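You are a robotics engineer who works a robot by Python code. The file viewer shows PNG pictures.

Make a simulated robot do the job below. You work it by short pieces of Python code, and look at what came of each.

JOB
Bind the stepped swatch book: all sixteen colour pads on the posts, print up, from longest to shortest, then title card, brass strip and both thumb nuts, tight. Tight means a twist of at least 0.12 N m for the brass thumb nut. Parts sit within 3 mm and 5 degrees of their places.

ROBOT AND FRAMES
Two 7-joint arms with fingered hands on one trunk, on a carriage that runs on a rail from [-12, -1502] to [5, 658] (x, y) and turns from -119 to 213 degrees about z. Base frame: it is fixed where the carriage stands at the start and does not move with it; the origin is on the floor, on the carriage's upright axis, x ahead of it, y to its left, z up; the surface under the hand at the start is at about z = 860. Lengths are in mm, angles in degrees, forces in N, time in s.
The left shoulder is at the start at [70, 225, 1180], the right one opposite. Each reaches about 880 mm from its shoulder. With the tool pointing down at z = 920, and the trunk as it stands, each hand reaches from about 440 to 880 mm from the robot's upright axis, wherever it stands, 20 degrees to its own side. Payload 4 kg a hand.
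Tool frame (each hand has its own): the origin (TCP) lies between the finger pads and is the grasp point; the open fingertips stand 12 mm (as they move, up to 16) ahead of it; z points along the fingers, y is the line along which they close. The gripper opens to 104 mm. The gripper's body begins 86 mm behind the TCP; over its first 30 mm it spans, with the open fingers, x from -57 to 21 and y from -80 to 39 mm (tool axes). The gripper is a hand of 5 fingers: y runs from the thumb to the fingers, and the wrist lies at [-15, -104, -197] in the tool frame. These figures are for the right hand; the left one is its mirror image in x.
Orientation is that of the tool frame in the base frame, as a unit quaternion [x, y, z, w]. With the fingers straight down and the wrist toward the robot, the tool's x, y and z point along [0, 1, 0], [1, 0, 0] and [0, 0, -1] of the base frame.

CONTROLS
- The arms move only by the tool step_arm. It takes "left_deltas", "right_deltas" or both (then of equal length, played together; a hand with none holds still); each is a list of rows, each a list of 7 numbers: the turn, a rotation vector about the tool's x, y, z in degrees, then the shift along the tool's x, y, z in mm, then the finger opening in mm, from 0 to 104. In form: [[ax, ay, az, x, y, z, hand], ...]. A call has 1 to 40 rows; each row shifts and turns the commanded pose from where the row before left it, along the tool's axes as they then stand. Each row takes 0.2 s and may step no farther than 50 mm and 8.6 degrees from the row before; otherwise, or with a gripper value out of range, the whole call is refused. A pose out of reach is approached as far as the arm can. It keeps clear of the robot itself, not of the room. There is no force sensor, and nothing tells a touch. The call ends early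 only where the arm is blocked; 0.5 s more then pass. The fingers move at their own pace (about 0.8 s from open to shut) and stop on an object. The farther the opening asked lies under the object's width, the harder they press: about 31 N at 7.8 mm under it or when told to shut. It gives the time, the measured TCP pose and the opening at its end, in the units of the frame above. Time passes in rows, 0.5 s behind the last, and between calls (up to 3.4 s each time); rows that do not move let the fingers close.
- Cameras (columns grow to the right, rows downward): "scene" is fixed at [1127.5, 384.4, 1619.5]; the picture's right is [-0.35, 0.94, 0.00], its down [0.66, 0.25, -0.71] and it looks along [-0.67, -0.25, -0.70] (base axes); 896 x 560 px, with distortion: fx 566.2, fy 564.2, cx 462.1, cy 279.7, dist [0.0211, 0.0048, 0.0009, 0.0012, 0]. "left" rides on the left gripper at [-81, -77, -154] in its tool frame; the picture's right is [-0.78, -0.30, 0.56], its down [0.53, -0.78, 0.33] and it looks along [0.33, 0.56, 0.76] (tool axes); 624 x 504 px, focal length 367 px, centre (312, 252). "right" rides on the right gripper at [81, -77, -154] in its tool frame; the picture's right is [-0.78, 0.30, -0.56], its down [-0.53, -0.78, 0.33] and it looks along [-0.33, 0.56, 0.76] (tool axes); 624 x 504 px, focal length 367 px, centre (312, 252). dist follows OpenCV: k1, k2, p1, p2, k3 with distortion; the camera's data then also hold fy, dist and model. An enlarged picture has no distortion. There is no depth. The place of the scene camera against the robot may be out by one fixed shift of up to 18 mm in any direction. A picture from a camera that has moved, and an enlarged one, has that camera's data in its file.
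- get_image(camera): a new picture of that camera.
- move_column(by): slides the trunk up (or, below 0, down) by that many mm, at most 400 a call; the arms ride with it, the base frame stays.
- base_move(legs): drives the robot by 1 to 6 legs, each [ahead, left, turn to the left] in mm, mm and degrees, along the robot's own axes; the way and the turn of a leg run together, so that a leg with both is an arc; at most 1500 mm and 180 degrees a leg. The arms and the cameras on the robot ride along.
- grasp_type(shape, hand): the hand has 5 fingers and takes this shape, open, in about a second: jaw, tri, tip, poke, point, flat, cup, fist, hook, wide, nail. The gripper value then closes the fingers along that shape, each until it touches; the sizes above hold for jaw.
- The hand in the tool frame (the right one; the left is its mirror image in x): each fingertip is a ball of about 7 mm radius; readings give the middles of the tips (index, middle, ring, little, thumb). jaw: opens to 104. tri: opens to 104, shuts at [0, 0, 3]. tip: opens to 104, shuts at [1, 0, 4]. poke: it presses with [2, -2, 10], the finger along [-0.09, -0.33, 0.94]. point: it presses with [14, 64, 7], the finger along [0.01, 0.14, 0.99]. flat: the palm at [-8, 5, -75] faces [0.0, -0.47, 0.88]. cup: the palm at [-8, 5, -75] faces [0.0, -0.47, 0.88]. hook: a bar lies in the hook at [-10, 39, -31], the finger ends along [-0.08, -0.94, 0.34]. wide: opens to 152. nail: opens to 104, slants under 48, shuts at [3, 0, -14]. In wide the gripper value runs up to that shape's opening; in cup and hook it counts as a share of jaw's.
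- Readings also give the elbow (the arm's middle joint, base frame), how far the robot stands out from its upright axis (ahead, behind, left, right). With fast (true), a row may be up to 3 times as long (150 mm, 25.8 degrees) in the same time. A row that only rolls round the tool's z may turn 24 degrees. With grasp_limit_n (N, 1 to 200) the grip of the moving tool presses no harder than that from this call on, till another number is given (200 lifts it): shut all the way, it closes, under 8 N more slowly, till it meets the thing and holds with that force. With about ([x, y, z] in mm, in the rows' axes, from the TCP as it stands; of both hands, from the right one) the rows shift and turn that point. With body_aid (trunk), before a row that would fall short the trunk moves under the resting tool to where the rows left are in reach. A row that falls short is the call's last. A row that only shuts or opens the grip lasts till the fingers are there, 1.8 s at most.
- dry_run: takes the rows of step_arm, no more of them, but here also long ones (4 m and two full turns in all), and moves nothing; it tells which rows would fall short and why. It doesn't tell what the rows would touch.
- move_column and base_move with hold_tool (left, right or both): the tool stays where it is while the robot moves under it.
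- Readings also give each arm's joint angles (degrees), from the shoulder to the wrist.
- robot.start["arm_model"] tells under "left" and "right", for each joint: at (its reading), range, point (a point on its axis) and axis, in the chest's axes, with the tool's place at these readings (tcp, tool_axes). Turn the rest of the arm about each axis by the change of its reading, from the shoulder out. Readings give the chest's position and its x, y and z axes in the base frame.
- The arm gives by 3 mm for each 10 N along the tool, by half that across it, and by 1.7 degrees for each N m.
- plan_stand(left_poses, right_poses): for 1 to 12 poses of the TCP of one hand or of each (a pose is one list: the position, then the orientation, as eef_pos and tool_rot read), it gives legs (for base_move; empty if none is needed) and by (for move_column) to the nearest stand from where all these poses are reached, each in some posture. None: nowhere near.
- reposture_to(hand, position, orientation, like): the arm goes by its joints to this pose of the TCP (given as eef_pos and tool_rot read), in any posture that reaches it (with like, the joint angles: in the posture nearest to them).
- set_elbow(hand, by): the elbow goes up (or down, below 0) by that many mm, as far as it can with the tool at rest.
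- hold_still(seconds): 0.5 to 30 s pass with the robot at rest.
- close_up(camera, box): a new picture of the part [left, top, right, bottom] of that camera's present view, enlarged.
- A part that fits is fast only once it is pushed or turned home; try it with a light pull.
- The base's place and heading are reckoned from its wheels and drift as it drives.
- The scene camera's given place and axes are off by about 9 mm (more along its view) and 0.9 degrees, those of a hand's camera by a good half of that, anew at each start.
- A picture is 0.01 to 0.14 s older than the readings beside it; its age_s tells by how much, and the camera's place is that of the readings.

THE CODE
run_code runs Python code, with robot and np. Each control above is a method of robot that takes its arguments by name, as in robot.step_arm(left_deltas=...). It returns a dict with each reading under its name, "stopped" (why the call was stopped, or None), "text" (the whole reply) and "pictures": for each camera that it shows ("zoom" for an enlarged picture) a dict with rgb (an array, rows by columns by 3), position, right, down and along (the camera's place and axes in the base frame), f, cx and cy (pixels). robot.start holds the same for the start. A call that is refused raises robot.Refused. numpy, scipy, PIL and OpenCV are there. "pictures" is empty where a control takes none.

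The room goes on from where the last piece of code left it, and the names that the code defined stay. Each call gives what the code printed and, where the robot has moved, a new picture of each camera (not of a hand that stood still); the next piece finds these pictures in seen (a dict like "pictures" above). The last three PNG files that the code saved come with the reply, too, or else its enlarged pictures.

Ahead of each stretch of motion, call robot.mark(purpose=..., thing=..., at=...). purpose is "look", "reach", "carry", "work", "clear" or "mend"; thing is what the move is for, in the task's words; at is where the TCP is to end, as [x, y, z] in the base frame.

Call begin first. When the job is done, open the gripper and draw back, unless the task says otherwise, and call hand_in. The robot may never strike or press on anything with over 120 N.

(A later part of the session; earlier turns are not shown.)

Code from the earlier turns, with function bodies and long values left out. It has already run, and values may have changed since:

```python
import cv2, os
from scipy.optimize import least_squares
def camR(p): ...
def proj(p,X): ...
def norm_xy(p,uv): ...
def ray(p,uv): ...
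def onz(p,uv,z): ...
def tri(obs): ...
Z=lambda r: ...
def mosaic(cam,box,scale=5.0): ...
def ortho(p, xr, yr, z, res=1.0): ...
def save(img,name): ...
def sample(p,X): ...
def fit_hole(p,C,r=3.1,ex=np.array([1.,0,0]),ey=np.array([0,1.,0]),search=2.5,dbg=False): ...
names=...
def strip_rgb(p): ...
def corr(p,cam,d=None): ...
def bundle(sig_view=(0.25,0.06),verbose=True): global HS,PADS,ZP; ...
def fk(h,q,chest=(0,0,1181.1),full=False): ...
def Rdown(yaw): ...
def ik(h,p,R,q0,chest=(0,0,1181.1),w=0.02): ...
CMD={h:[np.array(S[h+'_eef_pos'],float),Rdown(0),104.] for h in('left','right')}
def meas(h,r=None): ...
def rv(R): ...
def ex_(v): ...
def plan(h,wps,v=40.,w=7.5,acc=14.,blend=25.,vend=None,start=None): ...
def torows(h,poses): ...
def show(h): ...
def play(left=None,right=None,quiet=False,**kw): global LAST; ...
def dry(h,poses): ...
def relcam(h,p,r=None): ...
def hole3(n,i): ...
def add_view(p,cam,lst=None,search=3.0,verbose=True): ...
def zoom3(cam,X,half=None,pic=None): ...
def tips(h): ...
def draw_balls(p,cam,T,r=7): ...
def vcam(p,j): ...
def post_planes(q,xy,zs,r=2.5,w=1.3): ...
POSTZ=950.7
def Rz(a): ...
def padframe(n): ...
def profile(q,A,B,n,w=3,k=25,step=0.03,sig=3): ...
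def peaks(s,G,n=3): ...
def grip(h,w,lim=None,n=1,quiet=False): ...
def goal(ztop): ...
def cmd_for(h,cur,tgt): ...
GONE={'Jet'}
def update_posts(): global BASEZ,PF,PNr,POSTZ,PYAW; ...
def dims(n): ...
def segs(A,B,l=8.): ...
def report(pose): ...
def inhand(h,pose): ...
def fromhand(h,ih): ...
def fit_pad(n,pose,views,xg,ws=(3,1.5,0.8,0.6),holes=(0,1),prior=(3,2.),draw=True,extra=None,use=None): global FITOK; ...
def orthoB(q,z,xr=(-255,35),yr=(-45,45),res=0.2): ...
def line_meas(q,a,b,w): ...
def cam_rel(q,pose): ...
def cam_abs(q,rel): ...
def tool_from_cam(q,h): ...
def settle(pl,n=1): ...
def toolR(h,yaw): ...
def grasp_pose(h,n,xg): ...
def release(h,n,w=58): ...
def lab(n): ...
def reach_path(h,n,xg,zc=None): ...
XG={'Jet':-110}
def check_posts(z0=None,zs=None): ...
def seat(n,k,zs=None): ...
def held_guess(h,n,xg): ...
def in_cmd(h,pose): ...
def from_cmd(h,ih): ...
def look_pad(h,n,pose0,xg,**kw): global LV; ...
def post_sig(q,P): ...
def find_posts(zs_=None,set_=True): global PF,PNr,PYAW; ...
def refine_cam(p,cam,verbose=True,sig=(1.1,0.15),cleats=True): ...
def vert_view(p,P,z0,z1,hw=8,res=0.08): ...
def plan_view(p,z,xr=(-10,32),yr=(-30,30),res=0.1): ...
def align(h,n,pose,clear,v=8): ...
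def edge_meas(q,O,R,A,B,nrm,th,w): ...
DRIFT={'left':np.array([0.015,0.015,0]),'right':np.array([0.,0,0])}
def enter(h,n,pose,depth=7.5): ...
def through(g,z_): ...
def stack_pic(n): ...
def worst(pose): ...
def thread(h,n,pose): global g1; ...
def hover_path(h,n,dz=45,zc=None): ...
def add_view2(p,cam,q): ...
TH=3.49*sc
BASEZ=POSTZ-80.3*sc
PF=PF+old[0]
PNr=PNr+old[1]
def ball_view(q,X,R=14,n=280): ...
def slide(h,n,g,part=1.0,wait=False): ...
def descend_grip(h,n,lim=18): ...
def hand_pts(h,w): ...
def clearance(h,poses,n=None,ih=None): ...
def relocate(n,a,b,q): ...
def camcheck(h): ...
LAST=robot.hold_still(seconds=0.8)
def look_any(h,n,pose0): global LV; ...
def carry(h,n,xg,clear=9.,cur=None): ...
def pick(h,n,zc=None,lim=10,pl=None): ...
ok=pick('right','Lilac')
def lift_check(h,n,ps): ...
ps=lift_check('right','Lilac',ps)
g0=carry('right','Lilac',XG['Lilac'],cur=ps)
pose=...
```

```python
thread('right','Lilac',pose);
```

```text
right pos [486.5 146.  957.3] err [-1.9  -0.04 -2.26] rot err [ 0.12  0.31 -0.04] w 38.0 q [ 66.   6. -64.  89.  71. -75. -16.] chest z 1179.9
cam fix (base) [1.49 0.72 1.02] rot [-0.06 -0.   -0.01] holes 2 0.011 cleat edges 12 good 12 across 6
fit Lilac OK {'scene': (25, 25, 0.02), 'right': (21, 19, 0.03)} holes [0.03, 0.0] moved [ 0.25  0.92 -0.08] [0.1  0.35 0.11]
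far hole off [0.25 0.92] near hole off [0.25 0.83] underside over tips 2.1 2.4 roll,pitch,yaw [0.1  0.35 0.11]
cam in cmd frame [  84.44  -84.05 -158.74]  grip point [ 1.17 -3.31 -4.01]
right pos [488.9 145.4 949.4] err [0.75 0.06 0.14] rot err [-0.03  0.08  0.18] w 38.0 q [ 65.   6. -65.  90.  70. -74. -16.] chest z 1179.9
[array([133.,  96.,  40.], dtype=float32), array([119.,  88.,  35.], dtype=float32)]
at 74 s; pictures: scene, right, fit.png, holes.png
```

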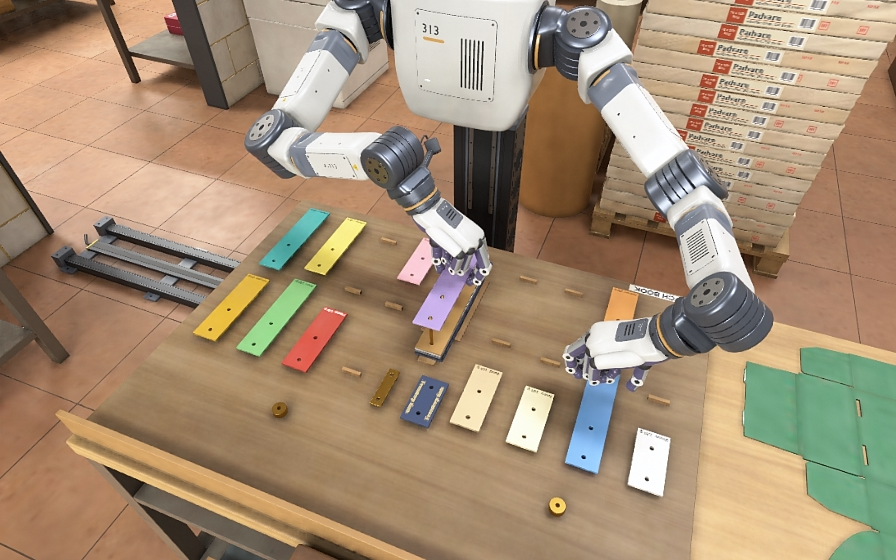

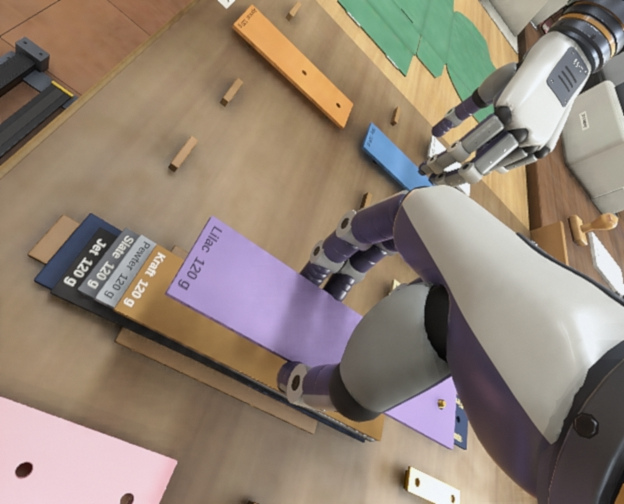

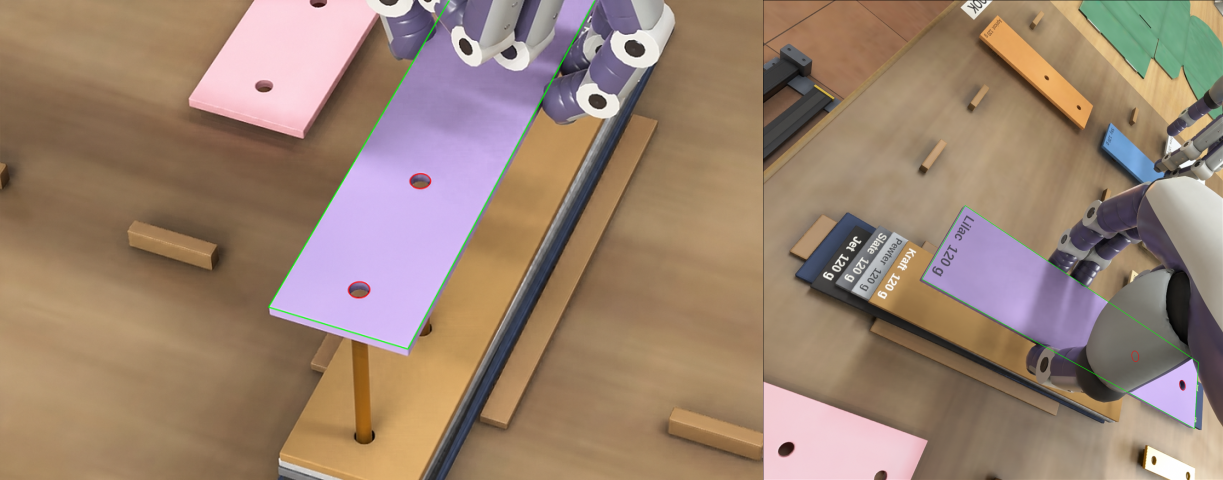

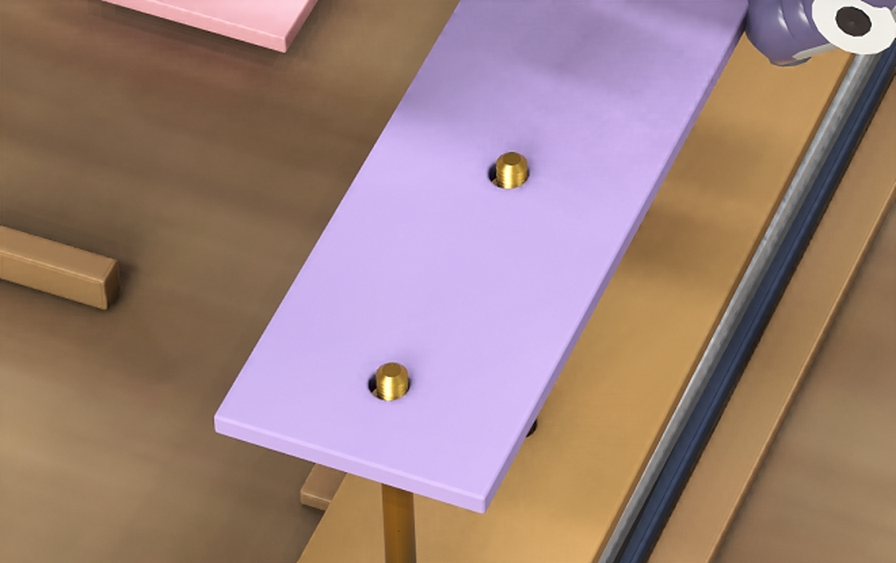

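```python
GOFF={'left':np.array([0.3,0.8,0.1]),'right':np.array([-1.,0.3,0.9])}
def slide(h,n,dxy=(0,0)):
    k=names.index(n); p,R,w=CMD[h]; zt=BASEZ+TH*k+(14.0 if h=='left' else 14.6); dz=p[2]-zt
    d=np.r_[dxy,0]; p1=p-[0,0,dz]+DRIFT[h]*dz+d
    robot.mark(purpose='carry',thing=lab(n),at=list(map(float,p1)))
    return play(**{h:plan(h,[(p+d-[0,0,min(8,dz/2)],R,w),(p1,R,w)],v=13,acc=5,blend=3)})
def swap(h_out,n_next_out,h_in,n_in,lim=10):
    """one hand leaves the book for its next pad while the other comes down on its own"""
    plo=hover_path(h_out,n_next_out); c=clearance(h_out,plo); print('clearance',c); assert c[0]>4
    g,R=grasp_pose(h_in,n_in,XG[n_in]); pli=plan(h_in,[(g,R,60)],v=18,acc=8)
    pli=[tuple(CMD[h_in])]*max(0,len(plo)-len(pli))+pli
    robot.mark(purpose='reach',thing=lab(n_in),at=list(map(float,g)))
    r=play(**{h_out:plo,h_in:pli})
    if r['stopped'] or np.abs(meas(h_in)[0]-g).max()>4: return False
    grip(h_in,34,lim,n=3); print(LAST[h_in+'_fingertips']); GONE.add(n_in); return 39<LAST[h_in+'_width']<45
slide('right','Lilac',(0,0.4)); release('right','Lilac')
XG['Sky']=-109; XG['Lagoon']=-108
ok=swap('right','Lagoon','left','Sky'); stack_pic('Lilac')
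if ok: ps=lift_check('left','Sky',padframe('Sky'))
```

```text
right pos [489.2 146.1 897.1] err [ 1.05  0.36 -2.26] rot err [-0.03  0.08  0.18] w 38.0 q [ 61.   7. -67.  88.  67. -70. -19.] chest z 1179.9
clearance (11.8, 0, 11)
left pos [591.7 411.6 881.6] err [-0.46 -1.06  0.81] rot err [ 0.11 -0.12 -0.26] w 61.2 q [  58.   43.  -33.   48.   88. -101.  -94.] chest z 1179.1
right pos [ 405.9 -212.3  926. ] err [-1.69 -1.37 -0.59] rot err [-0.11 -0.11 -0.09] w 60.7 q [ 45.  66. -48. 120. 102. -71. -46.] chest z 1179.1
left pos [592.1 411.6 881.9] err [-0.06 -1.06  1.11] rot err [ 0.11 -0.12 -0.26] w 39.8 q [  58.   43.  -33.   48.   88. -101.  -94.] chest z 1179.1
[[-8.9, 26.5, 3.5], [8.0, 26.2, 4.1], [24.2, -6.8, -58.8], [35.7, -7.9, -64.9], [0.0, -29.0, 3.0]]
post shift [-0.49 -1.04] match 0.96; post shift [-0.39 -1.06] match 0.95; gap 47.84 yaw -0.39
seat Lilac right edge off at tail, head [[-0.3], [-1.0]]
left pos [593.3 412.7 895.4] err [1.14 0.04 0.61] rot err [ 0.11 -0.12 -0.26] w 38.5 q [  58.   43.  -33.   48.   88. -102.  -93.] chest z 1179.1
[[-9.3, 25.8, 4.1], [8.0, 26.2, 4.1], [25.1, -5.3, -65.0], [37.4, -5.6, -70.3], [0.8, -30.2, 3.0]]
cam fix (base) [0.05 0.08 1.68] rot [ 0.01 -0.36  0.09] holes 4 0.018 cleat edges 4 good 4 across 1
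fit Sky OK {'scene': (25, 25, 0.04), 'left': (20, 19, 0.04)} holes [0.02, 0.0] moved [ 0.53  0.18 -0.63] [ 0.03  0.27 -1.44]
cam in cmd frame [ -82.4   -71.16 -152.21]  grip point [ 0.24  2.12 -3.62] turn [ 0.04  1.77 -1.87]
at 83 s; pictures: scene, right, left, stack.png, fit.png
```

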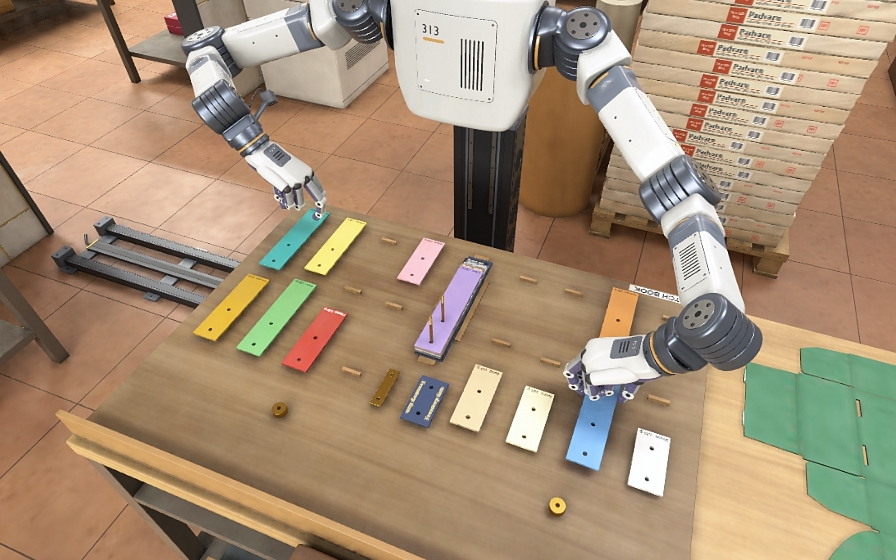

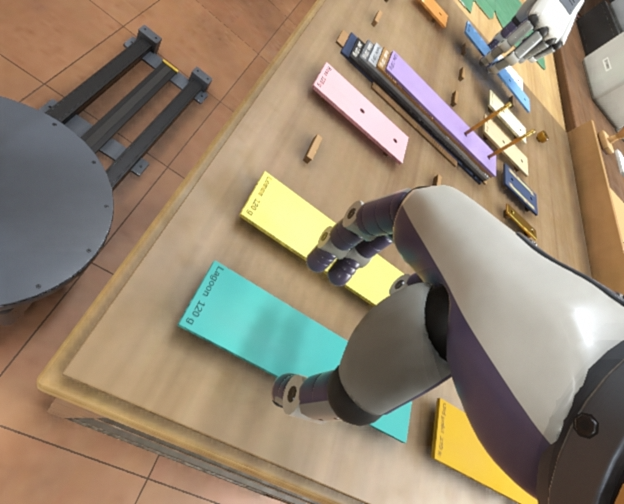

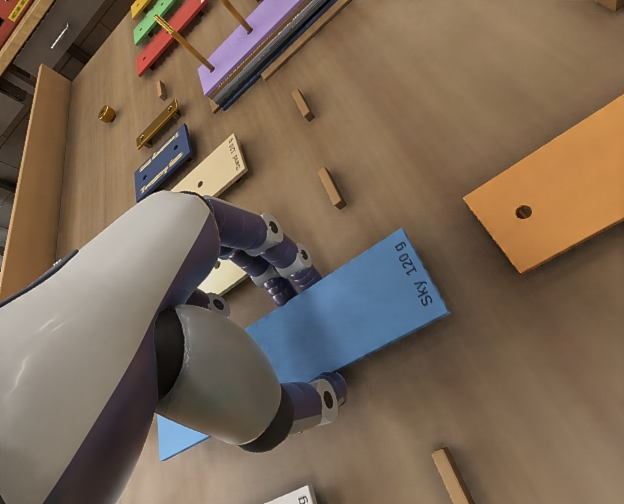

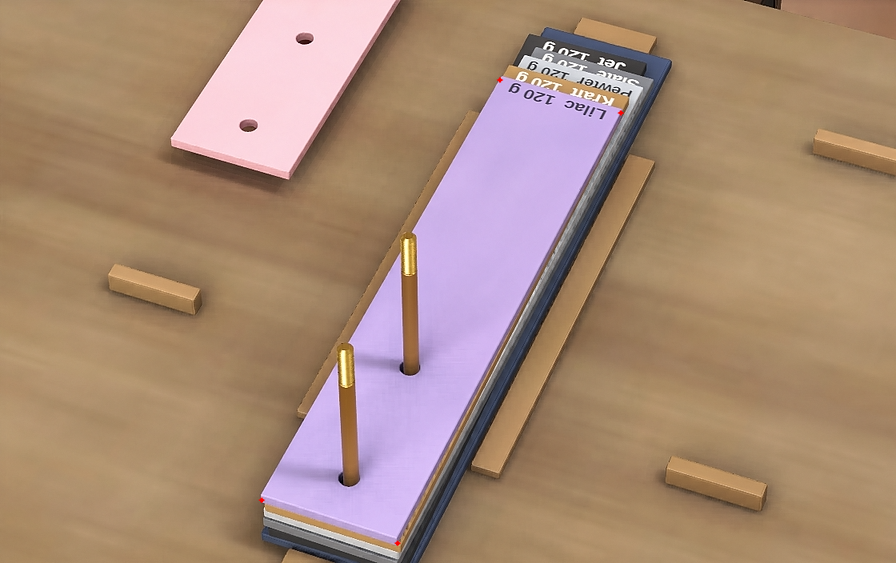

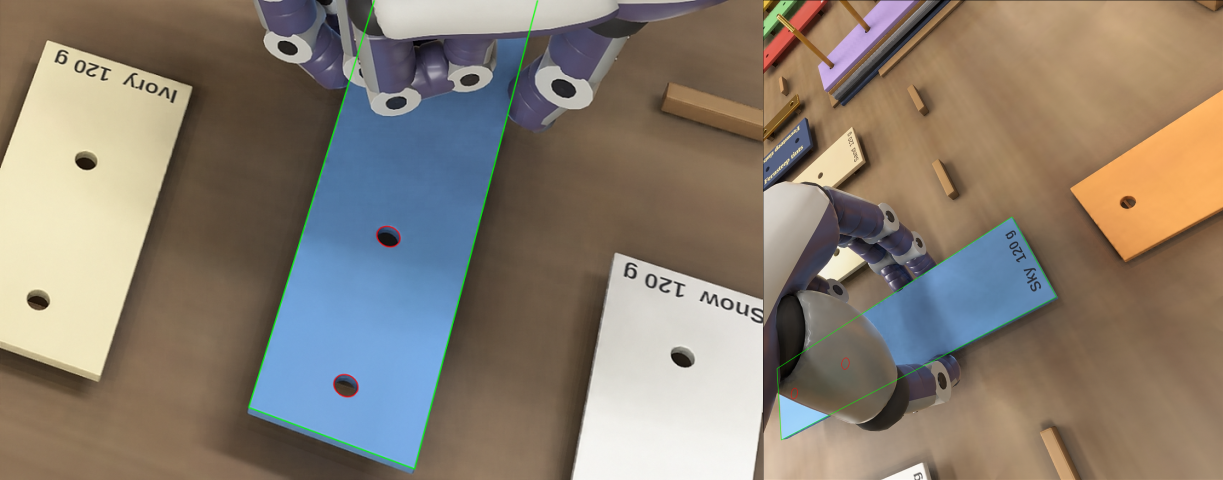

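```python
g0=carry('left','Sky',XG['Sky'],cur=ps)
if LAST['left_width']>35.5:
    pose=look_pad('left','Sky',g0,XG['Sky']); thread('left','Sky',pose)
```

```text
clearance (9.0, 14, 343) of 15
left pos [489.4 138.6 966.4] err [ 0.21 -1.03  1.03] rot err [-0.19  0.39 -0.25] w 38.5 q [ 49.  39. -36. 106.  88. -90. -38.] chest z 1179.6
[[-9.3, 25.8, 4.1], [8.2, 26.1, 4.5], [25.1, -3.4, -65.4], [37.4, -5.6, -70.3], [-0.7, -30.1, 2.8]]
cam fix (base) [ 0.36 -0.26  1.6 ] rot [ 0.   -0.07 -0.16] holes 5 0.026 cleat edges 12 good 12 across 6
fit Sky OK {'scene': (24, 24, 0.02), 'left': (18, 18, 0.02)} holes [0.04, 0.01] moved [ 0.1   1.81 -2.97] [-0.09  2.76  1.2 ]
far hole off [0.1  1.81] near hole off [0.16 0.81] underside over tips 6.0 8.3 roll,pitch,yaw [-0.09  2.76  1.2 ]
cam in cmd frame [ -82.5   -71.27 -153.5 ]  grip point [ 0.45  1.66 -1.33]
left pos [489.  139.8 955.8] err [ 0.05 -0.31 -0.46] rot err [-0.13  0.17  0.14] w 39.0 q [ 47.  40. -36. 108.  86. -88. -40.] chest z 1179.6
cam fix (base) [ 0.48 -0.02  1.47] rot [-0.04 -0.07 -0.12] holes 5 0.016 cleat edges 12 good 12 across 6
fit Sky OK {'scene': (25, 25, 0.03), 'left': (19, 19, 0.01)} holes [0.04, 0.01] moved [ 1.09  1.88 -2.78] [-0.79  1.2   0.87]
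far hole off [1.09 1.88] near hole off [1.1  1.15] underside over tips -0.6 0.4 roll,pitch,yaw [-0.79  1.2   0.87]
cam in cmd frame [ -82.56  -70.21 -152.92]  grip point [ 1.62  1.86 -1.8 ]
left pos [487.9 138.5 947.8] err [ 0.09 -1.4   0.8 ] rot err [-0.43  0.11 -0.  ] w 39.4 q [ 46.  40. -36. 109.  84. -87. -42.] chest z 1179.6
[array([147., 107.,  50.], dtype=float32), array([127.,  94.,  42.], dtype=float32)]
at 88 s; pictures: scene, left, fit.png, holes.png
```

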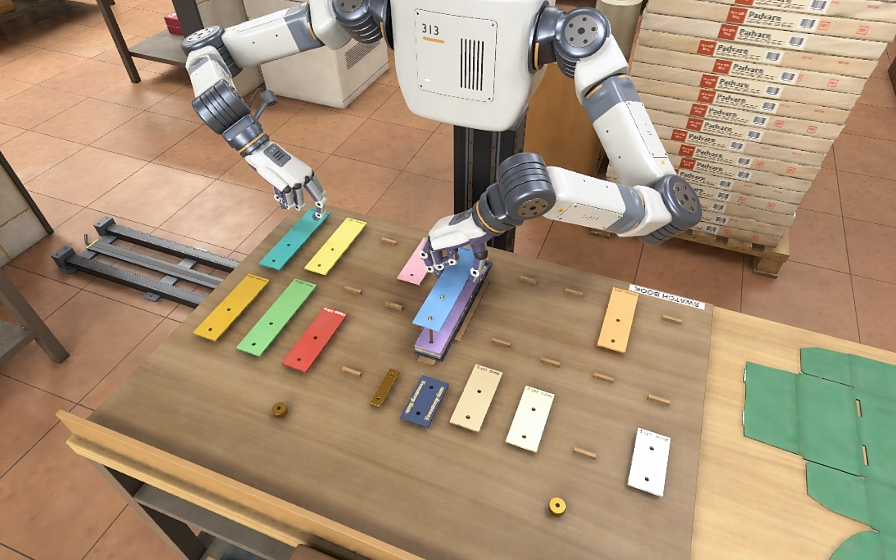

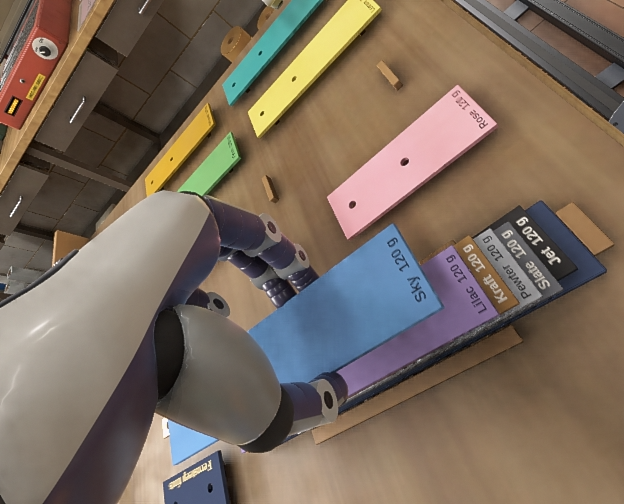

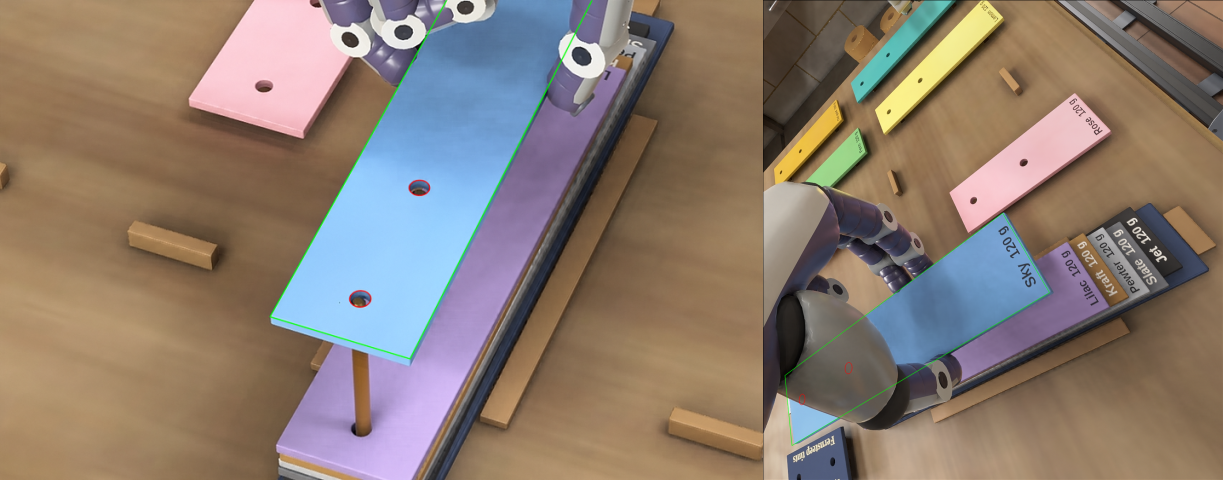

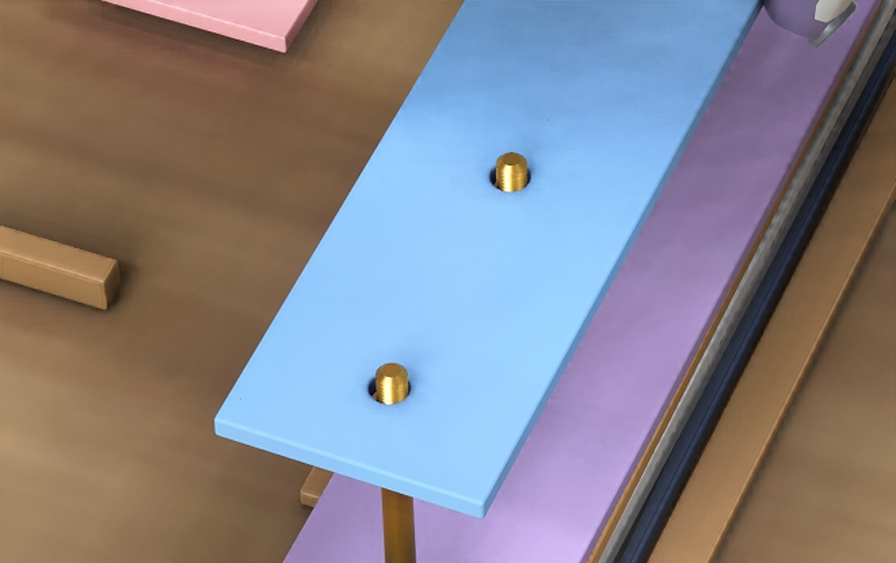

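```python
slide('left','Sky',(0,0.3))
Pc,Rc=CMD['left'][:2]
zr=zoom3('right',Pc+[35,0,35],55); qr_=corr(zr,'right')
def toolview(q,P,R,plane,val,a=(-30,85),b=(-95,20),res=0.2):
    A,B=np.meshgrid(np.arange(*a,res),np.arange(*b,res))
    L={'y':np.stack([A,0*A+val,B],-1),'x':np.stack([0*A+val,A,B],-1)}[plane]
    im=np.nan_to_num(sample(q,P+L@R.T)).astype(np.uint8).copy()
    for v in range(-100,100,10):
        if a[0]<v<a[1]: cv2.line(im,(int((v-a[0])/res),0),(int((v-a[0])/res),im.shape[0]),(0,255,0) if v==0 else (255,255,0),1); cv2.putText(im,str(v),(int((v-a[0])/res)+2,12),0,.4,(255,0,0))
        if b[0]<v<b[1]: cv2.line(im,(0,int((v-b[0])/res)),(12,int((v-b[0])/res)),(255,0,0),1); cv2.putText(im,str(v),(14,int((v-b[0])/res)+4),0,.4,(255,0,0))
    return im
zs=zoom3('scene',Pc+[25,0,35],50)
save(zr['rgb'],'a.png'); save(zs['rgb'],'b.png'); print(rv(Rc@toolR('left',0).T))
```

```text
left pos [487.5 140.9 904.8] err [-0.75  0.52  2.56] rot err [-0.55 -0.    0.22] w 31.9 q [ 41.  41. -38. 107.  82. -83. -46.] chest z 1179.6
[ 0.77 -5.72 -1.05]
at 90 s; pictures: scene, left, a.png, b.png
```

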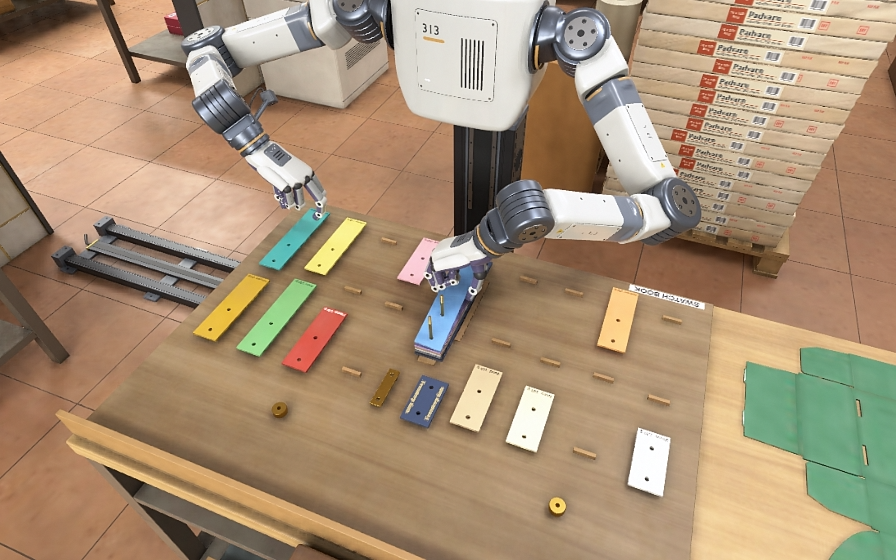

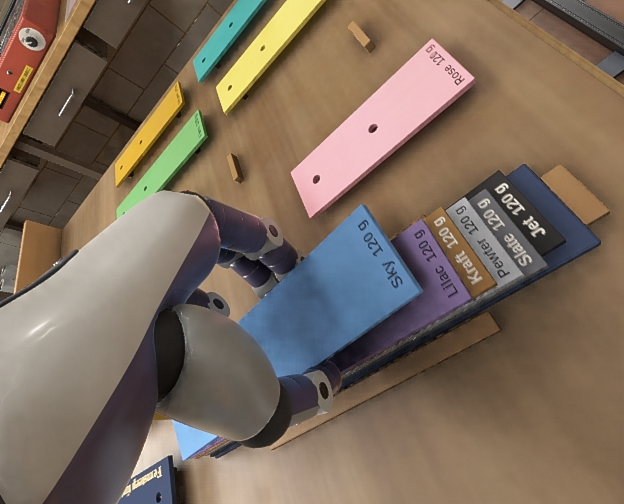

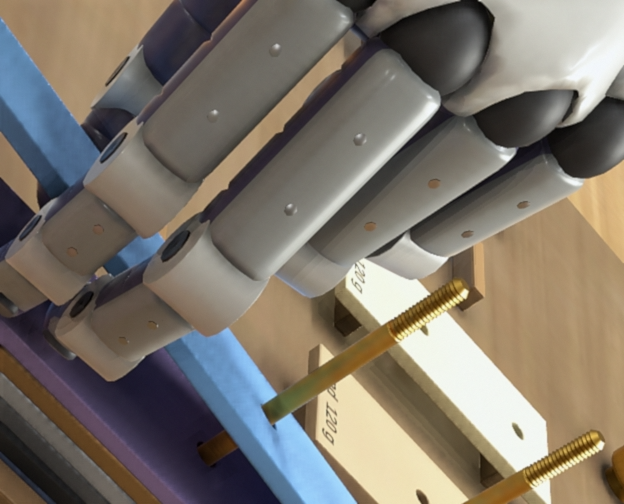

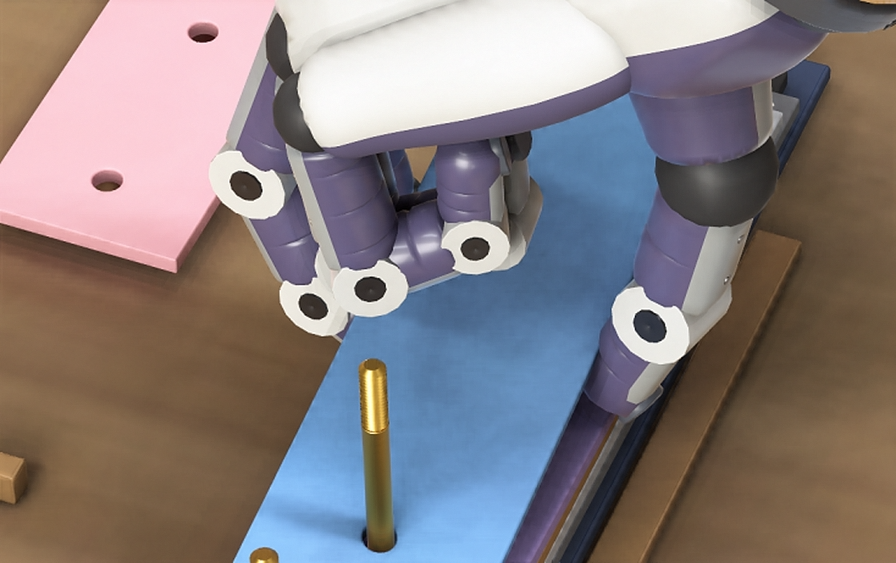

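```python
Pm,Rm=meas('left'); qs_=corr(zs,'scene'); mr=mosaic('right',[280,0,600,260],3); qrr=refine_cam(mr,'right'); qr_.update({k:qrr[k] for k in('position','right','down','along')})
def onx(q,uv,xv):
    o=Rm.T@(q['position']-Pm); d=Rm.T@ray(q,uv)[0]; return o+d*(xv-o[0])/d[0]
def ony(q,uv,yv):
    o=Rm.T@(q['position']-Pm); d=Rm.T@ray(q,uv)[0]; return o+d*(yv-o[1])/d[1]
for xv in(40,45,50): print('x',xv,'little PIP cap',onx(qs_,(370,288),xv),'DIP cap',onx(qs_,(476,247),xv))
for yv in(10,18,26): print('y',yv,'little PIP low',ony(qr_,(415,279),yv),'outer',ony(qr_,(448,260),yv),'ring PIP low',ony(qr_,(313,296),yv),'ring outer',ony(qr_,(345,275),yv))
print('post tip',Rm.T@(np.r_[PNr,POSTZ]-Pm)); print(np.array(LAST['left_fingertips']))
print('post tip check',onz(qr_,(461,287),POSTZ), PNr)
save(np.hstack([toolview(qr_,Pm,Rm,'y',18),toolview(qs_,Pm,Rm,'x',46,a=(-60,55))]),'a.png')
```

```text
cam fix (base) [ 1.53  0.78 -0.82] rot [ 0.05  0.03 -0.01] holes 0 None cleat edges 12 good 12 across 6
x 40 little PIP cap [ 40.    11.2  -32.87] DIP cap [ 40.    -9.1  -49.49]
x 45 little PIP cap [ 45.     9.16 -37.43] DIP cap [ 45.   -10.98 -53.92]
x 50 little PIP cap [ 50.     7.12 -41.99] DIP cap [ 50.   -12.86 -58.36]
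y 10 little PIP low [ 54.49  10.   -39.57] outer [ 55.76  10.   -45.91] ring PIP low [ 43.18  10.   -25.08] ring outer [ 44.13  10.   -31.87]
y 18 little PIP low [ 50.82  18.   -42.56] outer [ 52.06  18.   -48.78] ring PIP low [ 39.72  18.   -28.33] ring outer [ 40.65  18.   -35.  ]
y 26 little PIP low [ 47.14  26.   -45.54] outer [ 48.36  26.   -51.64] ring PIP low [ 36.26  26.   -31.59] ring outer [ 37.17  26.   -38.13]
post tip [ 67.33  -1.53 -39.69]
[[ -8.2  19.1   3.4]
 [  8.8  16.4   1.7]
 [ 25.1  -3.4 -65.4]
 [ 37.4  -5.6 -70.3]
 [  1.4 -25.    3.1]]
post tip check [[550.87 141.38 951.02]] [550.55 141.34]
at 90 s; pictures: a.png
```

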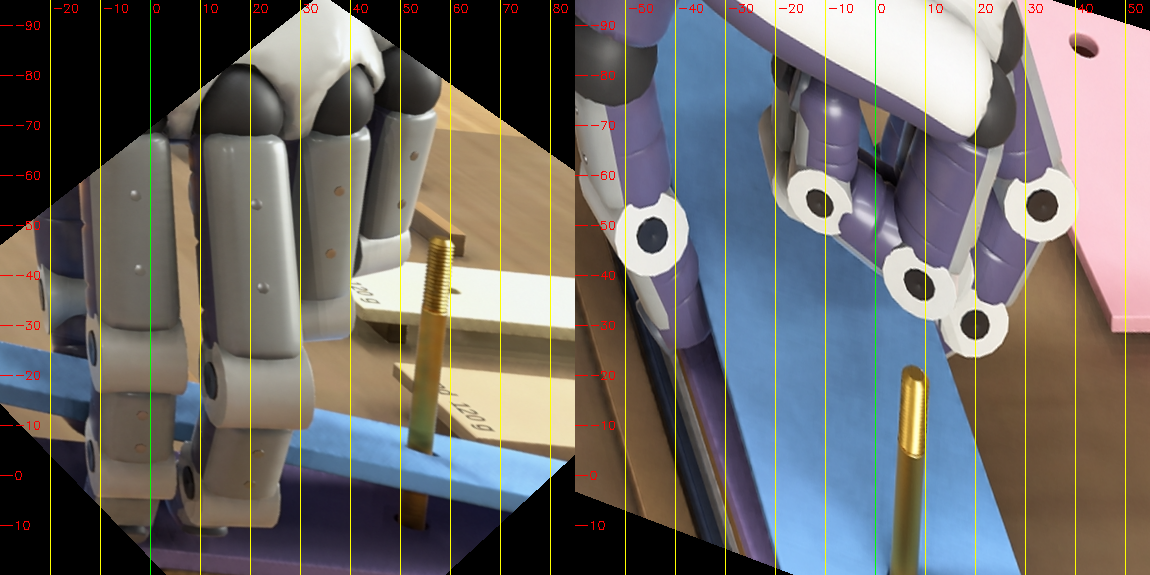

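```python
def fit_pad(n,pose,views,xg,ws=(3,1.5,0.8,0.6),holes=None,prior=(3,2.),draw=True,extra=None,use=None):
    D=dims(n); hw,hd,tl,th=D['hw'],D['head'],D['tail'],D['th']; O,R=pose; O0,R0=pose
    Hh=[]; need=0
    for q,kind in views:
        if holes is not None: hl_=holes.get(kind,()) if isinstance(holes,dict) else (holes if kind=='scene' else ())
        elif kind=='scene': hl_=[i for i in(0,1) if -HS*i-xg>42]
        else: hl_=[i for i in(0,1) if -HS*i-xg<19]
        for i in hl_:
            need+=kind=='scene'
            X=O+R@np.array([-HS*i,0,0]); o=fit_hole(q,X,3.18,R[:,0],R[:,1],search=4.5)
            if o['rms']<0.08 and o['inl']>0.7 and abs(o['r']-3.18)<0.2: Hh.append((q,i,ray(q,o['uv'])[0],0.04 if kind=='scene' else 0.08))
            else: print(kind,'hole',i,'poor',round(o['rms'],2),round(o['inl'],2),round(o['r'],2))
    for it,w in enumerate((None,)+tuple(ws)):
        E=[]
        for q,kind in (views if w else []):
            if use is not None: L=use[kind]
            elif kind=='scene':
                e=max(xg+42,tl+2)
                L=[(s,(1,0,0)) for s in segs((hd,-hw+2,0),(hd,hw-2,0))]
                if e<hd-10: L+=[(s,(0,sg,0)) for sg in(1,-1) for s in segs((hd-2,sg*hw,0),(e,sg*hw,0))]
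            else:
                L=[(s,(-1,0,0)) for s in segs((tl,-hw+2,0),(tl,hw-2,0))]
                if xg-20>tl+8: L+=[(s,(0,sg,0)) for sg in(1,-1) for s in segs((tl+2,sg*hw,0),(xg-20,sg*hw,0))]
                sg=1 if kind=='left' else -1
                L+=[(s,(0,-sg,0)) for s in segs((xg+18,-sg*hw,0),(xg+34,-sg*hw,0))] if xg+34<hd else []
                if xg+92<hd-8: L+=[(s,(0,sg,0)) for s in segs((xg+92,sg*hw,0),(hd-2,sg*hw,0))]
            if extra: L=L+extra.get(kind,[])
            for (A,B),nr in L:
                m=edge_meas(q,O,R,A,B,np.array(nr,float),th,w)
                if m is not None: E.append((q,kind,*m))
        def f(v):
            R2=ex_(v[3:])@R; O2=O+v[:3]; r=[]
            for q,kind,M,nn in E: r.append(nn@(O2+R2@M-q['position'])/(0.2 if kind!='scene' else 0.15))
            for q,i,d,s in Hh: r+=list(np.cross(O2+R2@np.array([-HS*i,0,0])-q['position'],d)/(s if w else 0.3))
            g=np.array([xg,0,0]); r+=list((O2+R2@g-O0-R0@g)/(np.array([.8,2,.8]) if not w else prior[0]))+list(rv(R2@R0.T)/(prior[1] if w else 1))
            return np.array(r)
        v=least_squares(f,np.zeros(6),loss='soft_l1' if it else 'linear',f_scale=1.5).x
        if it>1: v=least_squares(f,v,loss='cauchy',f_scale=1.5).x
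        O=O+v[:3]; R=ex_(v[3:])@R
    er=np.array([nn@(O+R@M-q['position']) for q,kind,M,nn in E]); kinds=np.array([e[1] for e in E])
    info={str(k):(int((kinds==k).sum()),int((abs(er[kinds==k])<0.3).sum()),round(float(np.median(abs(er[kinds==k]))),2)) for k in set(kinds)}
    hr=[round(float(np.linalg.norm(np.cross(O+R@np.array([-HS*i,0,0])-q['position'],d))),2) for q,i,d,s in Hh]
    global FITOK
    FITOK=len(hr)>=need and max(hr+[0])<0.22 and all(v[1]>=0.75*v[0] and v[2]<0.13 and v[0]>=4 for v in info.values()) and len(info)==len(views)
    print('fit',n,'OK' if FITOK else 'POOR',info,'holes',hr,'moved',O-O0,rv(R@R0.T))
    if draw:
        ims=[]
        for q,kind in views:
            im=q['rgb'].copy(); C=np.array([(hd,hw,0),(hd,-hw,0),(tl,-hw,0),(tl,hw,0)])
            cv2.polylines(im,[np.int32(proj(q,O+C@R.T)*16)],True,(0,255,0),1,cv2.LINE_AA,4)
            t=np.linspace(0,2*np.pi,40)
            for i in(0,1): cv2.polylines(im,[np.int32(proj(q,O+np.c_[3.17*np.cos(t)-HS*i,3.17*np.sin(t),0*t]@R.T)*16)],True,(255,0,0),1,cv2.LINE_AA,4)
            if kind!='scene': H_=im.shape[0]; im=im[int(H_*0.25):]
            ims.append(cv2.resize(im,(int(im.shape[1]*480/im.shape[0]),480),interpolation=cv2.INTER_AREA))
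        save(np.hstack(ims),'fit.png')
    return O,R
def hand_pts(h,w):
    s=1 if h=='left' else -1; a=w/2+7
    P=[(-9,a,5,8),(9,a,5,8),(0,-a,5,9),(-9,a+11,-10,10),(9,a+11,-10,10),(-9,a+14,-35,10),(9,a+14,-35,10),(0,-a-14,-16,11),(34,10,-33,8.5),(32,0,-39,8),(30,-10,-46,8),(25,-5,-60,7),(47,7,-45,7.5),(45,-4,-53,7),(42,-12,-60,7),(47,18,-65,9),(45,-30,-90,14),(45,10,-90,14),(10,0,-85,10)]
    return np.array([(s*x,y,z,r) for x,y,z,r in P],float)
for n in names[6:13]: XG[n]=-63.5
GOFF={'left':np.array([0.3,0.8,1.9]),'right':np.array([-1.,0.3,2.3])}
def swap(h_out,n_next_out,h_in,n_in,lim=10,zc=None):
    plo=hover_path(h_out,n_next_out,zc=zc); c=clearance(h_out,plo); print('clearance',c); assert c[0]>2.5
    g,R=grasp_pose(h_in,n_in,XG[n_in]); p0=CMD[h_in][0]
    pli=plan(h_in,([(g+[0,0,28],R,60)] if np.linalg.norm((g-p0)[:2])>4 else [])+[(g,R,60,16)],v=25,acc=8,blend=14)
    pli=[tuple(CMD[h_in])]*max(0,len(plo)-len(pli))+pli
    robot.mark(purpose='reach',thing=lab(n_in),at=list(map(float,g)))
    r=play(**{h_out:plo,h_in:pli})
    if r['stopped'] or np.abs(meas(h_in)[0]-g).max()>4: return False
    grip(h_in,34,lim,n=3); print(LAST[h_in+'_fingertips']); GONE.add(n_in); return 39<LAST[h_in+'_width']<45
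release('left','Sky',60)
zz=zoom3('scene',[520,143,900],85)
```

```text
at 91 s; pictures: scene, left, 606_zoom.png
```

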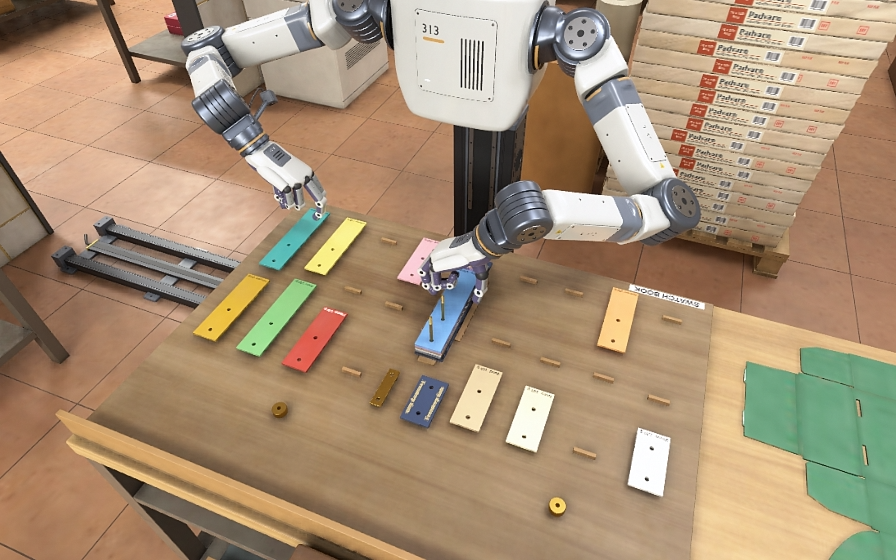

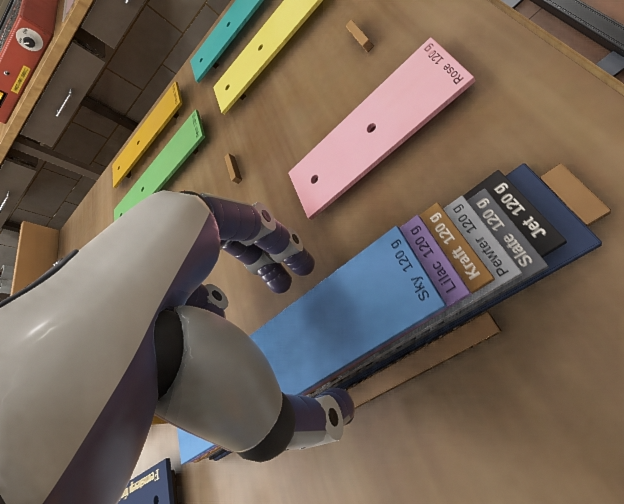

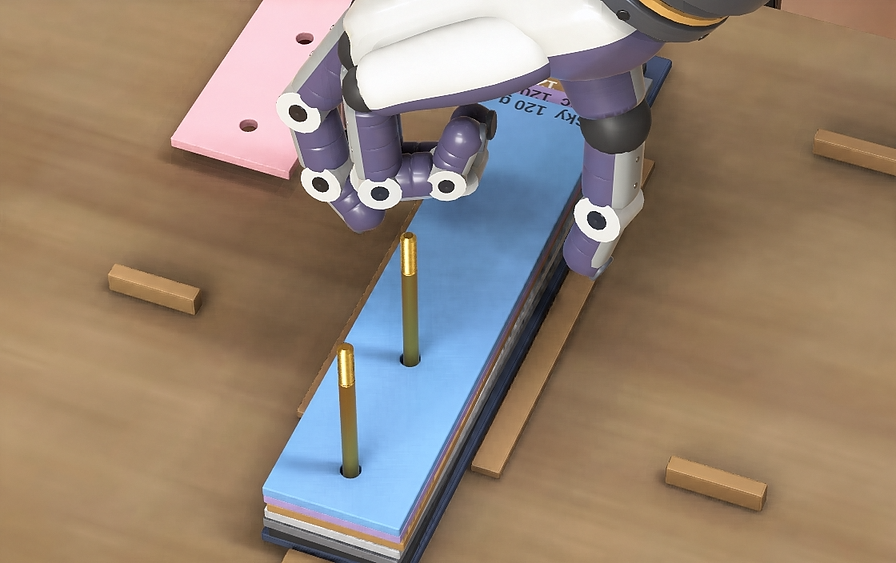

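```python
ok=swap('left','Apricot','right','Lagoon'); stack_pic('Sky')
def lift_check(h,n,ps):
    ih=in_cmd(h,ps); p,R,w=CMD[h]
    robot.mark(purpose='carry',thing=lab(n),at=[float(PF[0]+XG[n]),142.,float(BASEZ+TH*names.index(n)+14)])
    play(**{h:settle([(p+[0,0,d],R,w) for d in(2,6,11,14)],1)}); print(LAST[h+'_fingertips'])
    return look_any(h,n,from_cmd(h,ih))
if ok: ps=lift_check('right','Lagoon',padframe('Lagoon'))
```

```text
clearance (12.5, 0, 12)
left pos [417.2 412.9 930.2] err [-0.67 -1.02  2.61] rot err [-0.11  0.   -0.11] w 59.0 q [ 17.  75. -14.  97. 113. -89. -79.] chest z 1180.0
right pos [ 452.9 -210.6  880.8] err [ 0.81  0.62 -2.19] rot err [-0.11 -0.11 -0.09] w 60.7 q [ 44.  59. -50. 108.  98. -72. -52.] chest z 1180.0
right pos [ 452.6 -210.8  880.7] err [ 0.51  0.42 -2.29] rot err [-0.11 -0.11 -0.09] w 39.8 q [ 44.  59. -50. 109.  98. -72. -52.] chest z 1179.9
[[8.2, 25.3, 3.3], [-8.9, 25.7, 4.0], [-25.9, -6.3, -63.6], [-36.8, -7.8, -67.2], [-0.3, -28.9, 2.6]]
post shift [-0.38 -1.08] match 0.96; post shift [-0.36 -1.14] match 0.95; gap 47.92 yaw -0.33
seat Sky right edge off at tail, head [[-1.5], [-0.6]]
right pos [ 452.1 -210.7  894.6] err [ 0.01  0.52 -2.39] rot err [-0.12 -0.23 -0.09] w 39.3 q [ 46.  59. -49. 109.  98. -73. -51.] chest z 1179.9
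[[8.2, 25.3, 3.3], [-8.9, 25.7, 4.0], [-25.2, -4.6, -66.2], [-36.9, -5.3, -71.3], [-0.3, -28.9, 2.6]]
cam fix (base) [ 1.87 -0.37 -2.66] rot [-0.21 -0.1  -0.15] holes 1 0.019 cleat edges 8 good 8 across 2
fit Lagoon OK {'scene': (13, 13, 0.02), 'right': (24, 24, 0.05)} holes [0.02, 0.06] moved [1.39 0.25 2.03] [-0.41 -2.58  0.19]
cam in cmd frame [  83.49  -82.54 -155.1 ]  grip point [ 2.53 -0.29 -6.52] turn [-0.4  -2.58 -0.18]
at 97 s; pictures: scene, right, left, stack.png, fit.png
```

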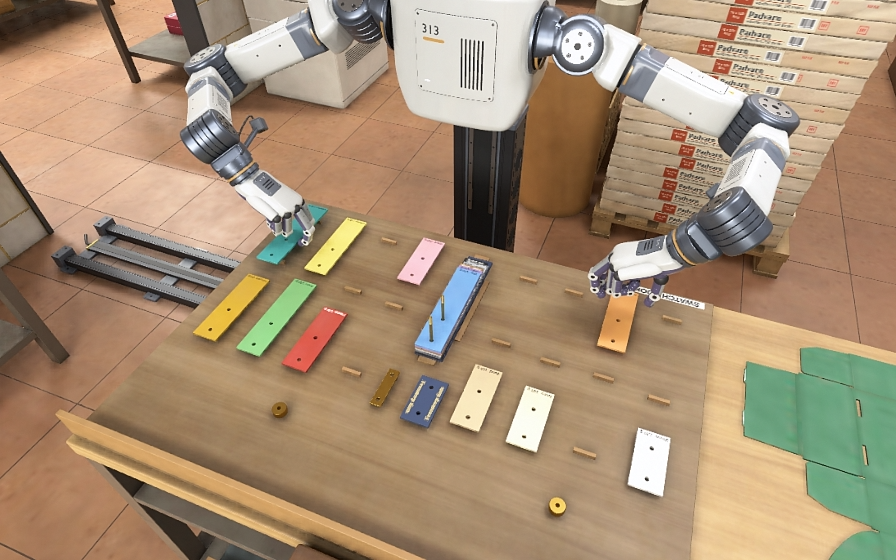

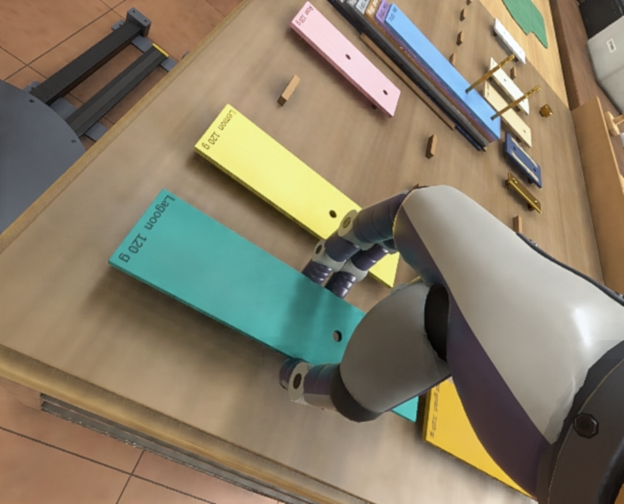

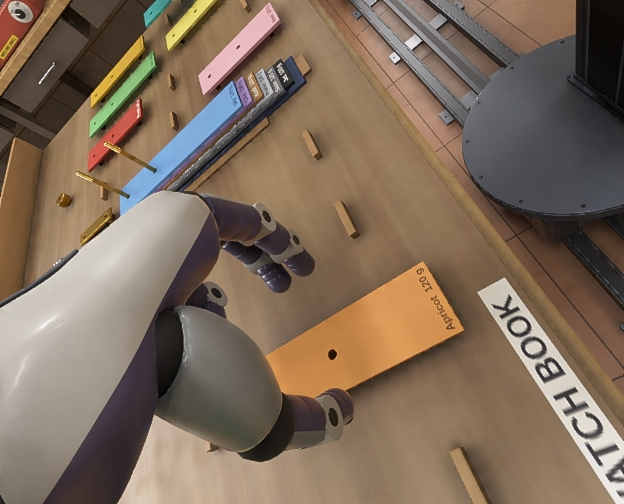

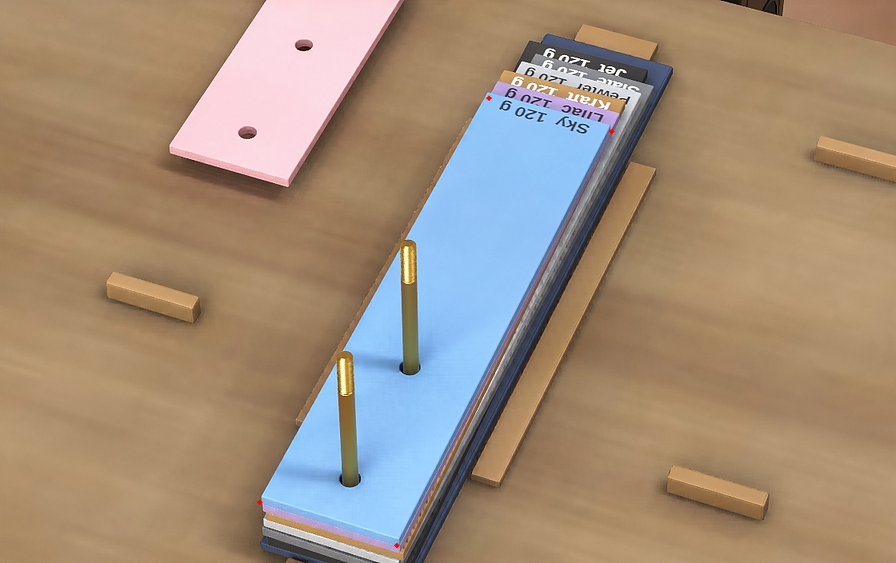

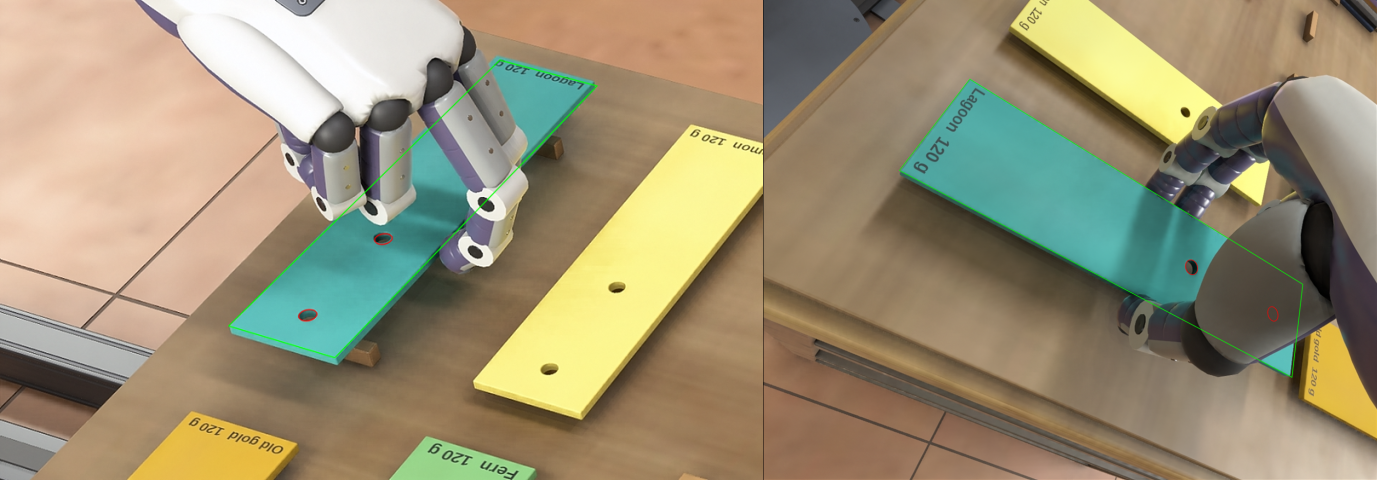

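```python
g0=carry('right','Lagoon',XG['Lagoon'],cur=ps)
if LAST['right_width']>35.5: pose=look_pad('right','Lagoon',g0,XG['Lagoon'])
```

```text
clearance (9.0, 16, 338) of 17
right pos [532.4 143.1 966.5] err [-0.43  1.5  -1.89] rot err [-0.28 -0.06  0.18] w 39.1 q [ 71.   3. -63.  74.  82. -75. -27.] chest z 1179.6
[[8.2, 25.3, 3.3], [-8.9, 25.7, 4.0], [-25.3, -3.6, -65.8], [-36.9, -5.3, -71.3], [0.2, -30.8, 3.3]]
cam fix (base) [ 2.51 -0.33 -0.87] rot [-0.09  0.05  0.02] holes 3 0.018 cleat edges 8 good 8 across 2
fit Lagoon OK {'scene': (11, 11, 0.04), 'right': (24, 24, 0.07)} holes [0.04, 0.02] moved [-1.06 -0.31  0.98] [-0.05  0.35 -0.32]
far hole off [-1.06 -0.31] near hole off [-1.05 -0.04] underside over tips 10.0 10.3 roll,pitch,yaw [-0.05  0.35 -0.32]
cam in cmd frame [  84.43  -82.13 -157.77]  grip point [ 1.17 -0.2  -5.26]
at 100 s; pictures: scene, right, fit.png
```

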